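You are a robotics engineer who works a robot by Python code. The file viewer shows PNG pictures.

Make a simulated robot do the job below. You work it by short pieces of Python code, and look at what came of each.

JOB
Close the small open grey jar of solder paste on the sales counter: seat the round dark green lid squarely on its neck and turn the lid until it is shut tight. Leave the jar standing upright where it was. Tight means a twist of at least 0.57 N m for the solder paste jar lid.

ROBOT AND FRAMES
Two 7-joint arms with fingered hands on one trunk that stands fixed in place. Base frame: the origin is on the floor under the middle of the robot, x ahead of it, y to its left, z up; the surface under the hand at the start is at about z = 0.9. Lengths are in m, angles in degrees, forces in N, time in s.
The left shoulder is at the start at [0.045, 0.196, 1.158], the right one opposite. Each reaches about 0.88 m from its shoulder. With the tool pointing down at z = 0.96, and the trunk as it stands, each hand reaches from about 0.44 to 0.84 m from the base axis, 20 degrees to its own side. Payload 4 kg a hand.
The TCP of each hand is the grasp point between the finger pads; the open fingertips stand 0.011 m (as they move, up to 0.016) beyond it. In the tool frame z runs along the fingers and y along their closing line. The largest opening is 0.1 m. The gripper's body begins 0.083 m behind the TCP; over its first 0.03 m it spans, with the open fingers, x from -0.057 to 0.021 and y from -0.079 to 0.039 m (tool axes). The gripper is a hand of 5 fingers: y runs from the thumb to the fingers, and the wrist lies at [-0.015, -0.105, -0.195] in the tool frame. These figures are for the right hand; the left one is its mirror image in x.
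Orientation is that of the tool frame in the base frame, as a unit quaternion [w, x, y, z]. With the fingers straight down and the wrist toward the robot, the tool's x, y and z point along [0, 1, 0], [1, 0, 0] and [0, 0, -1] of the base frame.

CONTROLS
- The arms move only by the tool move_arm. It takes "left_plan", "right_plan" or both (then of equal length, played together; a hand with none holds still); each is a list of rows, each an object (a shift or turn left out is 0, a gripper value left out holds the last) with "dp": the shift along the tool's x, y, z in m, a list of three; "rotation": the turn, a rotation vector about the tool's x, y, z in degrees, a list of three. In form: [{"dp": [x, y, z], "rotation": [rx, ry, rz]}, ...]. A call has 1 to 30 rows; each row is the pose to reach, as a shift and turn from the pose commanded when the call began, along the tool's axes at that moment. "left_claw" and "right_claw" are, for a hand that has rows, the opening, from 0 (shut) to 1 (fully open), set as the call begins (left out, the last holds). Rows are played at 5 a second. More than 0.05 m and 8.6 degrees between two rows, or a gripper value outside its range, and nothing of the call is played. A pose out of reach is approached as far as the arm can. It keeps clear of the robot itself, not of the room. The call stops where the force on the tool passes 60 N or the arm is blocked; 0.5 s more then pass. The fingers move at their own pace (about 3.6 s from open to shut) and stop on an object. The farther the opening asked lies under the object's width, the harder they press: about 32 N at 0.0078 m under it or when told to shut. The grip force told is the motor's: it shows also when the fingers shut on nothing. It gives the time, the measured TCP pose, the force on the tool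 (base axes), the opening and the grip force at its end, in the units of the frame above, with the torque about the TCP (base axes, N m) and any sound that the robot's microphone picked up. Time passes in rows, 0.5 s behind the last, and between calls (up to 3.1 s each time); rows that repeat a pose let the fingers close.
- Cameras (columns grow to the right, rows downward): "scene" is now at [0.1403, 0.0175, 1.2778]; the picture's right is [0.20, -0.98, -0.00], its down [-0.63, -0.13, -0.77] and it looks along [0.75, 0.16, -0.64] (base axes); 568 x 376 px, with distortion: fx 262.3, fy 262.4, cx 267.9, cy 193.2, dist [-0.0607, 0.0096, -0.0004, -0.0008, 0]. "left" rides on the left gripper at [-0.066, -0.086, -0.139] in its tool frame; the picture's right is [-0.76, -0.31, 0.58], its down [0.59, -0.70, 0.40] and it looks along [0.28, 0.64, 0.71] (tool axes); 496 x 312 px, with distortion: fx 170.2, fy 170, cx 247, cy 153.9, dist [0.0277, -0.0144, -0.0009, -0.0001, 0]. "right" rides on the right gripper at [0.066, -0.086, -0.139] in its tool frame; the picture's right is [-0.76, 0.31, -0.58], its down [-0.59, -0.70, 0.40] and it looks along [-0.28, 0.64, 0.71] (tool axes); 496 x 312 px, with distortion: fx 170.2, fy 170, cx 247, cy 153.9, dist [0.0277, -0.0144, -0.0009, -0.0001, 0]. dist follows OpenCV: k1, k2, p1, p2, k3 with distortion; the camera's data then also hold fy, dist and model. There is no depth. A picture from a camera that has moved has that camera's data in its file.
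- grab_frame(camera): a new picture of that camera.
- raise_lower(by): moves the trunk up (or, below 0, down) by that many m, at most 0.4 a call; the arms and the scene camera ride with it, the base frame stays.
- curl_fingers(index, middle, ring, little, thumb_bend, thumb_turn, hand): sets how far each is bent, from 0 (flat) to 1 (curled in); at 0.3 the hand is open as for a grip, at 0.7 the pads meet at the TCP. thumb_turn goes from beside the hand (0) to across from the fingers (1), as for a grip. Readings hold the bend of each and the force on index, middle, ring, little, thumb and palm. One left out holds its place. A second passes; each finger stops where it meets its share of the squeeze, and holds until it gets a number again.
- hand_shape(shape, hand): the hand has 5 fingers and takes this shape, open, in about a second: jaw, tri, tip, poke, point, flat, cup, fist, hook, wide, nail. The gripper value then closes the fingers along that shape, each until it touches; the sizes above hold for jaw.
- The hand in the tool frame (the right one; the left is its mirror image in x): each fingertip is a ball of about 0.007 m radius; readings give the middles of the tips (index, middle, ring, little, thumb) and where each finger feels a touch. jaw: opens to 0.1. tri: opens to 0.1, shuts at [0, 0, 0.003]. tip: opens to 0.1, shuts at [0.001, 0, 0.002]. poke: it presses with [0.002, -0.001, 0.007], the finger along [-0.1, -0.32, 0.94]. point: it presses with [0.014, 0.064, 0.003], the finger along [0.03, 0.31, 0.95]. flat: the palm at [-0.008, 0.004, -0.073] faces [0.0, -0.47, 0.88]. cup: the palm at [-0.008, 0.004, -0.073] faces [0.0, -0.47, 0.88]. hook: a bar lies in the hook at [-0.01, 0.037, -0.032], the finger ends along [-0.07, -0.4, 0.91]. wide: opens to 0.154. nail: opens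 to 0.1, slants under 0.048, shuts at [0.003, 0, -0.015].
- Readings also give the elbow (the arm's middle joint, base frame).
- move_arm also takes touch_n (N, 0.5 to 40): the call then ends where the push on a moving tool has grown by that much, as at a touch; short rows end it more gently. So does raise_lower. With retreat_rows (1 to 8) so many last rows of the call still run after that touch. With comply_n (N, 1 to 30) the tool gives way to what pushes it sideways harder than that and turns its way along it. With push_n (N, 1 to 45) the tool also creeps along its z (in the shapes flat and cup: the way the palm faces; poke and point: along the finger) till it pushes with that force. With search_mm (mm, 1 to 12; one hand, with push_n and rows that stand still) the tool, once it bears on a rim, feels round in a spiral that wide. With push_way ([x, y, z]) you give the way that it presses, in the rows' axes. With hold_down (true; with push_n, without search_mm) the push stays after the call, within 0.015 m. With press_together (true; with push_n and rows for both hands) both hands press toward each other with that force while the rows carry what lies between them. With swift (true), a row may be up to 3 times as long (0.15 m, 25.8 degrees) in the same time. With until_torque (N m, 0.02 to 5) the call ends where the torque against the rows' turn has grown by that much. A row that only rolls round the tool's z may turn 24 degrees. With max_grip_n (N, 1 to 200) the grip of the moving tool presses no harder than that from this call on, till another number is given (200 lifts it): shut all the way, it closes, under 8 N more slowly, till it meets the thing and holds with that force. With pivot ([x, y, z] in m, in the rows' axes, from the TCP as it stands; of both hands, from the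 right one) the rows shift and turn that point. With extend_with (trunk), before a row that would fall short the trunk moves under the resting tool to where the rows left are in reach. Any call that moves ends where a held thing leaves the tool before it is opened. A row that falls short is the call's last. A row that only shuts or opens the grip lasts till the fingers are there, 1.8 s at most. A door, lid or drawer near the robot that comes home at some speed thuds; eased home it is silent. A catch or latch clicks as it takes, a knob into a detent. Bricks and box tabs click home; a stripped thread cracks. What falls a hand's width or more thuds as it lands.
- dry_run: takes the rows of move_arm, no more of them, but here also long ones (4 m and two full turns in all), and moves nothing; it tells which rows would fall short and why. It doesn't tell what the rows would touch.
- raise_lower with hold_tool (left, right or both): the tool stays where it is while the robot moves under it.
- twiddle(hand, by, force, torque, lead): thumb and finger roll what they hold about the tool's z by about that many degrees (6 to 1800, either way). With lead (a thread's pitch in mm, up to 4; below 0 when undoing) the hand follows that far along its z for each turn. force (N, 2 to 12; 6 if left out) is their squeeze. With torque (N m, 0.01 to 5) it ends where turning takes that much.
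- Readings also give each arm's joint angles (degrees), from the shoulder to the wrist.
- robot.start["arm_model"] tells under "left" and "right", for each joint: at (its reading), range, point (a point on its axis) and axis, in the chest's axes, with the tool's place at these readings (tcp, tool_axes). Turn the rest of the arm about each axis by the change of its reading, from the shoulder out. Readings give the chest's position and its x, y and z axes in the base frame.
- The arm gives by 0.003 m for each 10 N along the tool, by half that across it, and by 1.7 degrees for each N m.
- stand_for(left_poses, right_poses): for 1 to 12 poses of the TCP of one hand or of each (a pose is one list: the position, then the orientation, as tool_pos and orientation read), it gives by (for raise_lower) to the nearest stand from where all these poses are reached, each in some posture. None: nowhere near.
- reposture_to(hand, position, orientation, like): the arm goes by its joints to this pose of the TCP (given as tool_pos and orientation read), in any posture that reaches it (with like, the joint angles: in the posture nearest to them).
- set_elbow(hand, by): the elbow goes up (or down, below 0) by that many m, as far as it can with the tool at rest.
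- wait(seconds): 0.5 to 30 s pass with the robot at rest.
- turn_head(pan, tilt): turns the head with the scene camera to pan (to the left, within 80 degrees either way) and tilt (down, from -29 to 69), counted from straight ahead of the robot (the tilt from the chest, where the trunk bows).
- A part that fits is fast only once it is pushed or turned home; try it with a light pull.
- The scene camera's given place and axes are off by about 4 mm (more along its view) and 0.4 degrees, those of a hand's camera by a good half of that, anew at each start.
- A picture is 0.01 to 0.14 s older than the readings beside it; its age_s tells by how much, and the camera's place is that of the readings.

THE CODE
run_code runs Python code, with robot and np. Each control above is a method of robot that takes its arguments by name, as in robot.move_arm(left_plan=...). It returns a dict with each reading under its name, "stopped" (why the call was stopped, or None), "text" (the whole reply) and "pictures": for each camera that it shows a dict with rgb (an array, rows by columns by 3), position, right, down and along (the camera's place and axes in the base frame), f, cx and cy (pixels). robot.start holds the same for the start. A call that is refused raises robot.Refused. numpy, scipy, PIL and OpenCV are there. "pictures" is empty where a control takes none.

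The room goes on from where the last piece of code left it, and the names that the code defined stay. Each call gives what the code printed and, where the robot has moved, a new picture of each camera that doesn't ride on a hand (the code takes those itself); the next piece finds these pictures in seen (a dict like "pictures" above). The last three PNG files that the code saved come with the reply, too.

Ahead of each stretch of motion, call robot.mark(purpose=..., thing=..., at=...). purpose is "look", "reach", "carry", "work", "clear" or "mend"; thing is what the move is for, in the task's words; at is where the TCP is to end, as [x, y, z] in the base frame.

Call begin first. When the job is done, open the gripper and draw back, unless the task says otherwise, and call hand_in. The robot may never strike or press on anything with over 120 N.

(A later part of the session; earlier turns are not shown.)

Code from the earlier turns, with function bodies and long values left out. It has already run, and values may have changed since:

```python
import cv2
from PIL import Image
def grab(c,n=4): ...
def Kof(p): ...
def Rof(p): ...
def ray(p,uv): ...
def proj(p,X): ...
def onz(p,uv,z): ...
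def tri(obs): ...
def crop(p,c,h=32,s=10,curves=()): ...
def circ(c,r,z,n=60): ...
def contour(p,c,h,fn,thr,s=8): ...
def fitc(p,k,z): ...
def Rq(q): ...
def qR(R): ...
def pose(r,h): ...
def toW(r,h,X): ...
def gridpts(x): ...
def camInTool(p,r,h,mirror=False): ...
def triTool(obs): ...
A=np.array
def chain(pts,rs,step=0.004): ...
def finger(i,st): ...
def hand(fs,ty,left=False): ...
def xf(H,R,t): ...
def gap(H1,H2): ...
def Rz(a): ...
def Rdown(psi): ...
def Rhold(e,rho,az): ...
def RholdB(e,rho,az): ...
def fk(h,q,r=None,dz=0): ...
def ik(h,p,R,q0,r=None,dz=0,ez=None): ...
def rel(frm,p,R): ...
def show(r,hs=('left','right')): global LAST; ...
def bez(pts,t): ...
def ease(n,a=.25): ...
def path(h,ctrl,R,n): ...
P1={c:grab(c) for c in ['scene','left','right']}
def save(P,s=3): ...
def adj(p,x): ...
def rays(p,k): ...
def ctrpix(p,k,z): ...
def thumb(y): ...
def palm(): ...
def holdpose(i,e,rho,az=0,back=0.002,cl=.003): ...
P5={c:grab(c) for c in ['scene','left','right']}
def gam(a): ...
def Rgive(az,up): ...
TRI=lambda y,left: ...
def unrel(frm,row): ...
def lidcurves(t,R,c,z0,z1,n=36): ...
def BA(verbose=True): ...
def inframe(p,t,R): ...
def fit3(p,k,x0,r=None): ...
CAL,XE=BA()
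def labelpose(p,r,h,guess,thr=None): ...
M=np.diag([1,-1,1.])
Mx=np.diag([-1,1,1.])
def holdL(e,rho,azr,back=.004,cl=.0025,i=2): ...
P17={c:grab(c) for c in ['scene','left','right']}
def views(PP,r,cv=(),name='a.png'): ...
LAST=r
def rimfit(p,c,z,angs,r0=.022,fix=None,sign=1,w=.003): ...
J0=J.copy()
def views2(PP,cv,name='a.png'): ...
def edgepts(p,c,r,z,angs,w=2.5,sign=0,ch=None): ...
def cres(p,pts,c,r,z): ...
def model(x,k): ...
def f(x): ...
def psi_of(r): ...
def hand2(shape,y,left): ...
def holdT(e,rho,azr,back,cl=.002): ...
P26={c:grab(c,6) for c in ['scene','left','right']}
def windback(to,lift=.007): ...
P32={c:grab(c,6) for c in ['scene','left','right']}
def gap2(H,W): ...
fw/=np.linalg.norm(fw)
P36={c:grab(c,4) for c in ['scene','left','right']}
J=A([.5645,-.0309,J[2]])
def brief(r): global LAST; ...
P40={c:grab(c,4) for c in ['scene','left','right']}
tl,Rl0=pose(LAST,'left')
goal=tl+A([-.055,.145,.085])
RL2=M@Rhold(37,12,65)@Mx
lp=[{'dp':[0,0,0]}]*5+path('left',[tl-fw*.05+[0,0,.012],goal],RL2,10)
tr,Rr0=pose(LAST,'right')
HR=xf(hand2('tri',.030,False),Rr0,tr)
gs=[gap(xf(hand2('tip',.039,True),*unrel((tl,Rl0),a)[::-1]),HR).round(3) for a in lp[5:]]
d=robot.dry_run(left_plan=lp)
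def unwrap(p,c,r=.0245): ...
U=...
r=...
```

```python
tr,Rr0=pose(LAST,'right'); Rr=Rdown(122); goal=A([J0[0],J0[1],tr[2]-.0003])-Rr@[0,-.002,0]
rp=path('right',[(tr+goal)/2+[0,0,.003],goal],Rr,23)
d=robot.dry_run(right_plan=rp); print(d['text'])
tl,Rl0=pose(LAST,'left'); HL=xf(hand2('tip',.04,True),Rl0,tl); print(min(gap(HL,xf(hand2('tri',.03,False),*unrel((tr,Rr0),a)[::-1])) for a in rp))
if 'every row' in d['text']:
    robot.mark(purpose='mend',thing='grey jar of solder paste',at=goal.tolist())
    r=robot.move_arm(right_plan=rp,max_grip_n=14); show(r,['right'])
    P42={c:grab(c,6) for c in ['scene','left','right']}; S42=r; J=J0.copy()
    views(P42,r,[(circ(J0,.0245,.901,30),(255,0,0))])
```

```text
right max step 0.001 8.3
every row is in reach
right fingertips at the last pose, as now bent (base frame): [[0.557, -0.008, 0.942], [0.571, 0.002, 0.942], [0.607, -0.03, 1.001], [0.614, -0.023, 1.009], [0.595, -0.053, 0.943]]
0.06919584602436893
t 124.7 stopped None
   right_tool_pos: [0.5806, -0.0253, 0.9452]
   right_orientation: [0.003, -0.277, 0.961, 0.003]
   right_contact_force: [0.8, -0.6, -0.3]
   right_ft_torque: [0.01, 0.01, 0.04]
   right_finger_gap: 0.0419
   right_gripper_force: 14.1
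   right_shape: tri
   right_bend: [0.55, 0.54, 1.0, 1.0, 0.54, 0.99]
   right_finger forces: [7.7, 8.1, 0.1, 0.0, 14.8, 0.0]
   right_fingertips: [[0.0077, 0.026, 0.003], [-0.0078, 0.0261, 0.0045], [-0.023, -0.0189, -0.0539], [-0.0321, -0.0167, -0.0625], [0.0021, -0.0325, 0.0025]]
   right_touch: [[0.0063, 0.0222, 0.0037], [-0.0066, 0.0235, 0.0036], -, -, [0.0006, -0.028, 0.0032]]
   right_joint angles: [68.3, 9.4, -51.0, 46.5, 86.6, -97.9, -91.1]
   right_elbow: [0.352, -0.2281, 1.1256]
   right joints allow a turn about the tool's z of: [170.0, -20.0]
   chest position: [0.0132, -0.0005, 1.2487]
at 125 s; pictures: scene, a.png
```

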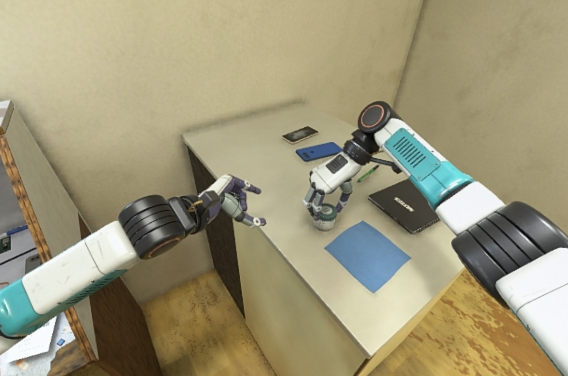

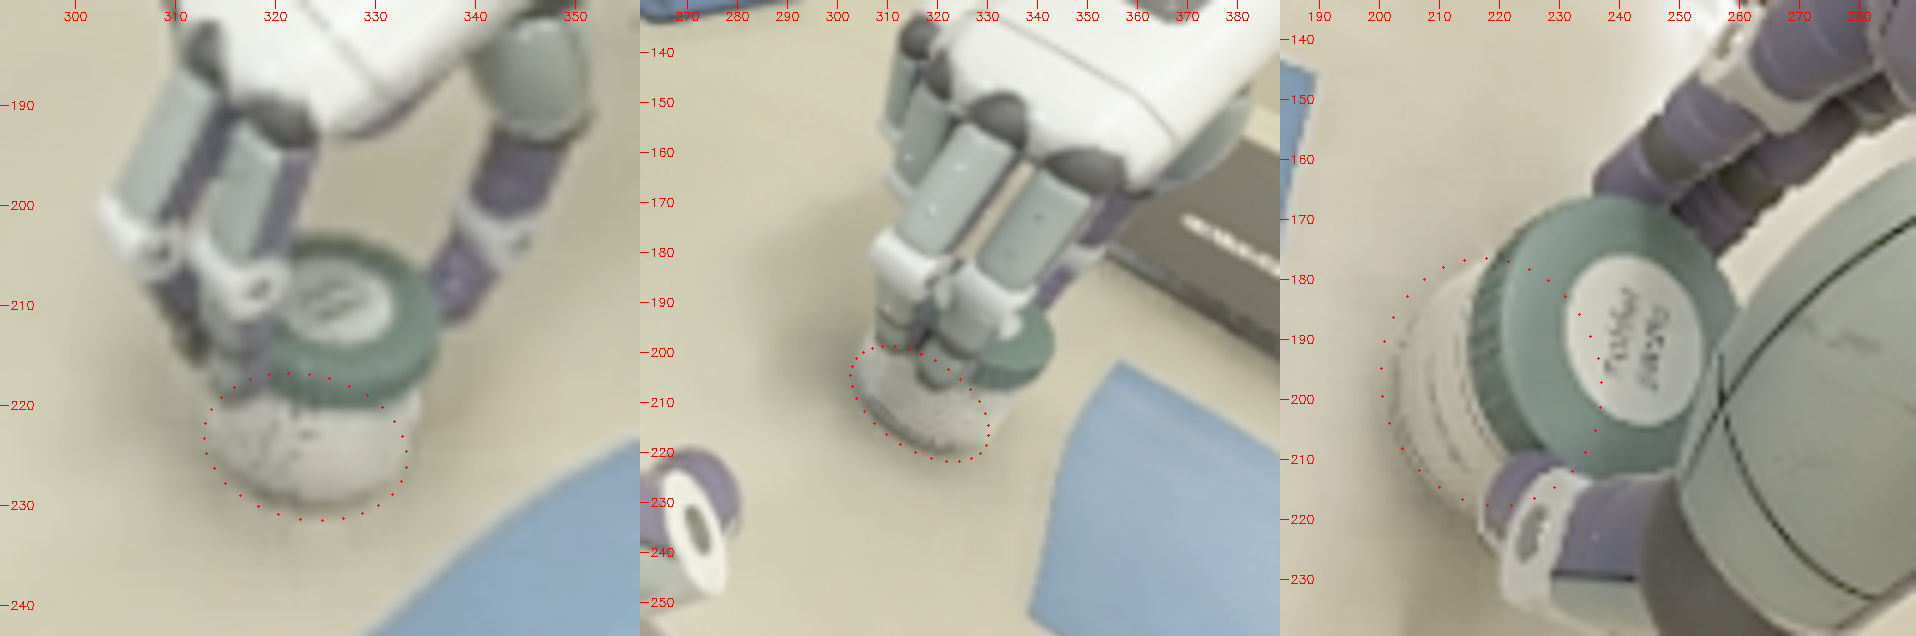

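```python
tr,Rr0=pose(LAST,'right'); goal=A([.54,-.15,1.08])
robot.mark(purpose='clear',thing='dark green lid',at=goal.tolist())
rp=[{'dp':[0,0,0]}]*4+path('right',[tr+[0,0,.08],goal],Rdown(75),9)
r=robot.move_arm(right_plan=rp,right_claw=1.0); show(r,['right'])
P43={c:grab(c,6) for c in ['scene','left','right']}
views(P43,r,[(circ(J0,.0245,.901,30),(255,0,0))])
Image.fromarray(np.hstack([crop(P1['scene'],(365,205),105,4),crop(P43['scene'],(365,205),105,4)])).save('b.png')
Image.fromarray(gam(np.vstack([U[0],U[1],unwrap(adj(P43['left'],CAL['left']),J0),unwrap(adj(P43['right'],CAL['right']),J0)]))).resize((1440,4*168)).save('c.png')
```

```text
right max step 0.035 7.0
t 129.2 stopped None
   right_tool_pos: [0.5373, -0.1501, 1.0836]
   right_orientation: [-0.001, 0.131, 0.991, -0.002]
   right_contact_force: [0.1, -0.7, 0.3]
   right_ft_torque: [-0.02, 0.02, 0.01]
   right_finger_gap: 0.0988
   right_gripper_force: 0.0
   right_shape: tri
   right_bend: [0.3, 0.3, 0.94, 0.96, 0.29, 0.98]
   right_finger forces: [0.0, 0.1, 0.1, 0.1, 0.0, 0.0]
   right_fingertips: [[0.0093, 0.0558, 0.0003], [-0.0083, 0.0568, 0.0038], [-0.0243, -0.017, -0.041], [-0.0332, -0.0154, -0.0496], [0.0006, -0.0576, 0.0029]]
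   right_joint angles: [61.4, 38.8, -37.3, 93.3, 86.6, -90.5, -32.6]
   right_elbow: [0.2842, -0.3962, 1.1276]
   right joints allow a turn about the tool's z of: [200.0, -130.0]
   chest position: [0.0117, 0.0006, 1.2495]
at 129 s; pictures: scene, a.png, b.png, c.png
```

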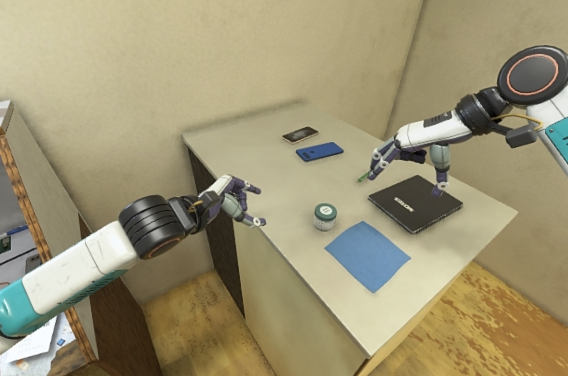

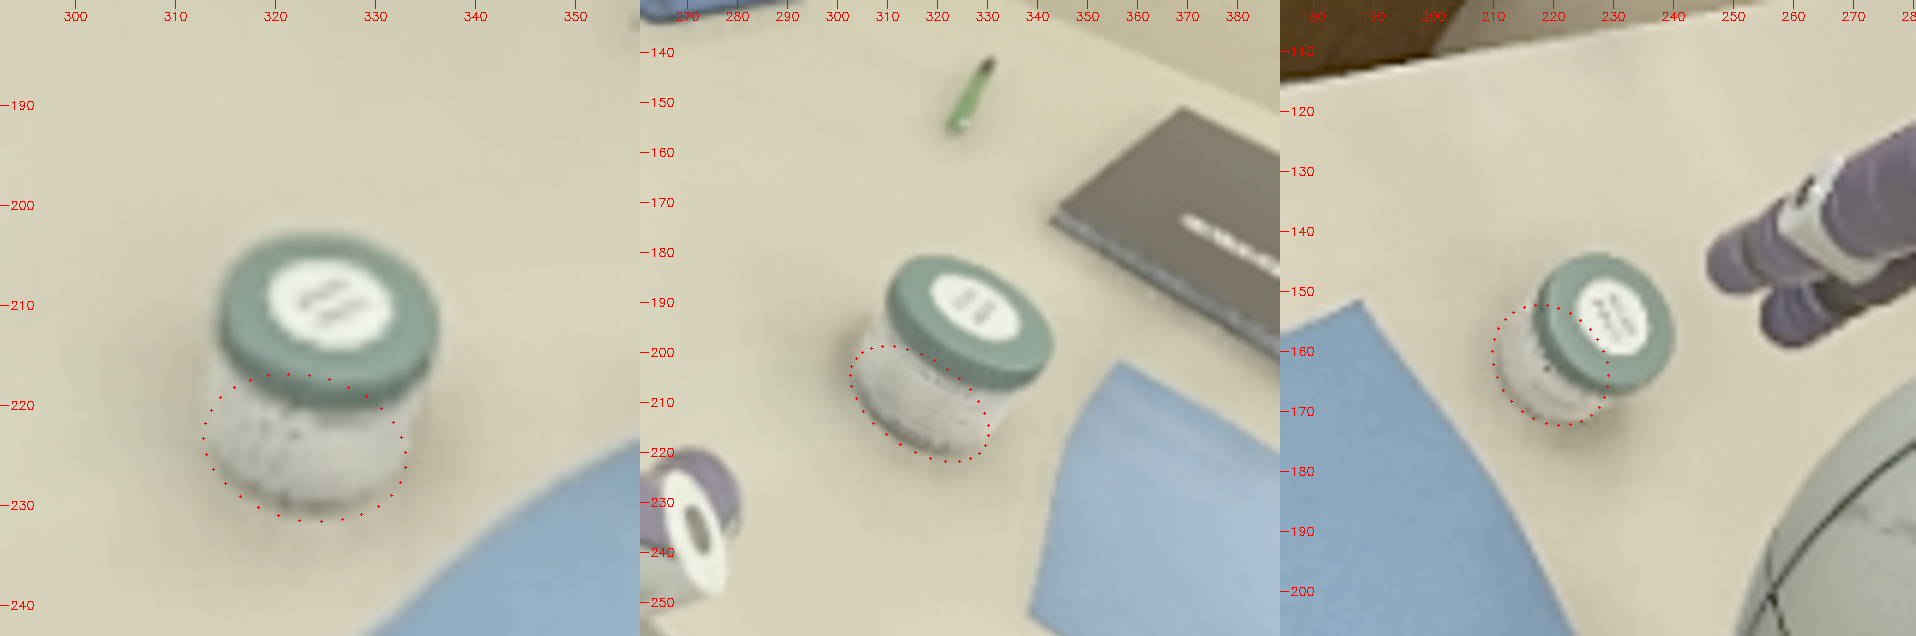

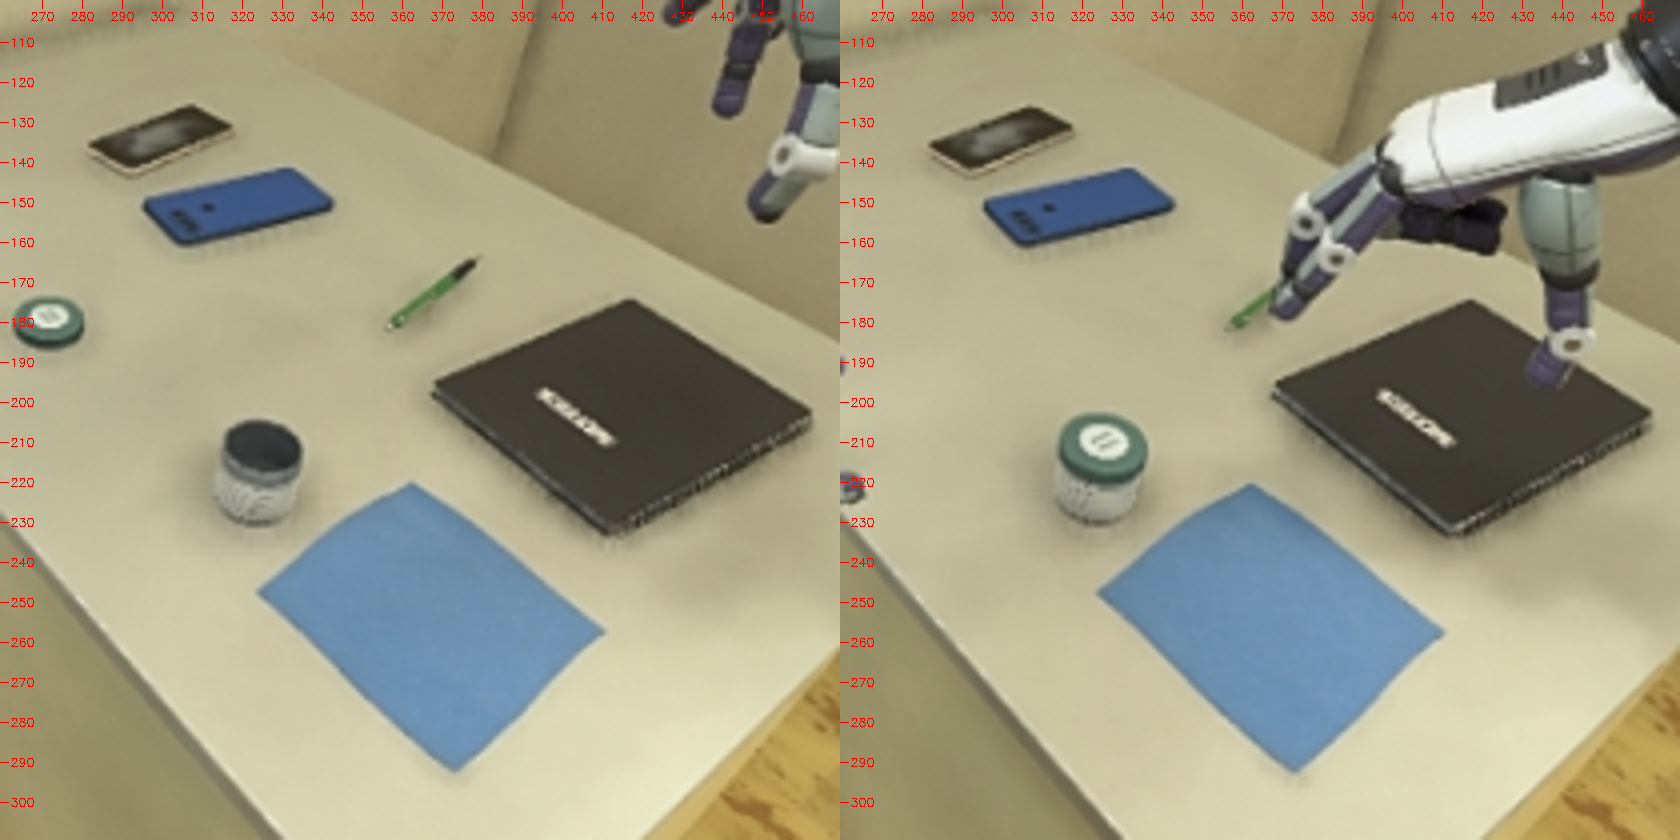

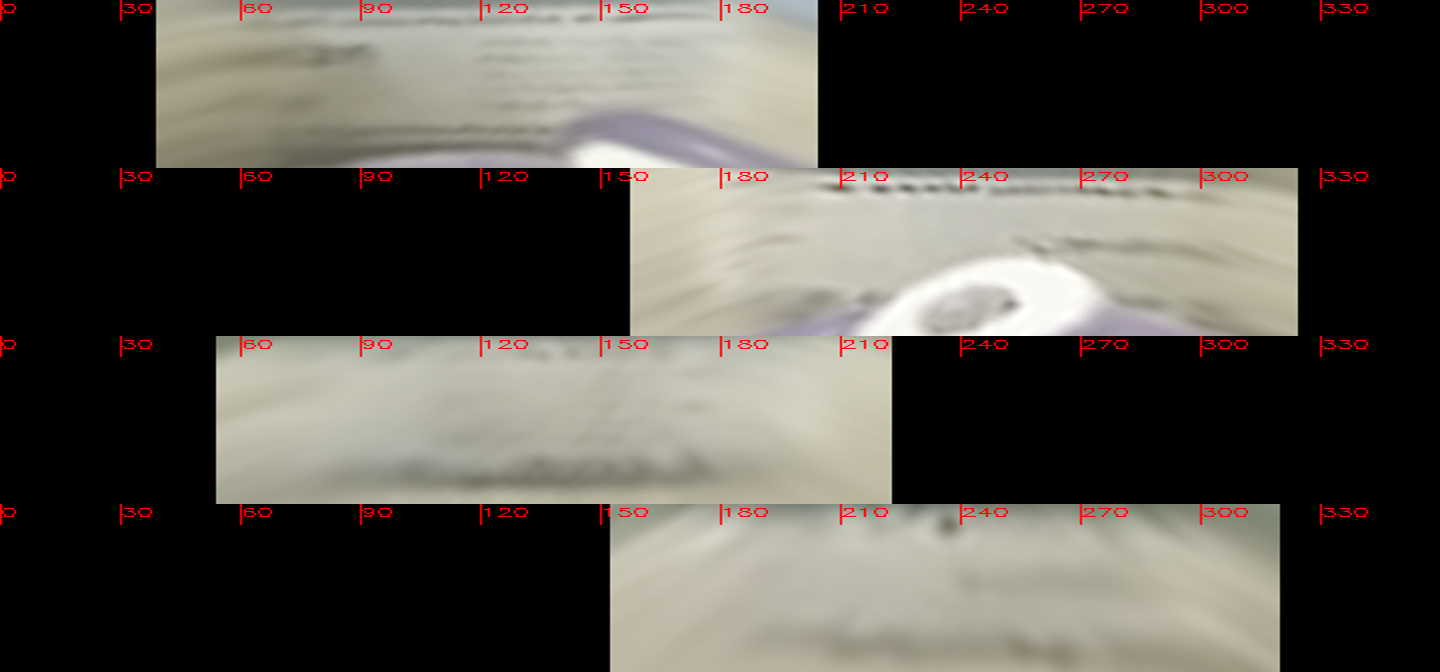

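Request:
hand_in()

```text
Handed in.
```

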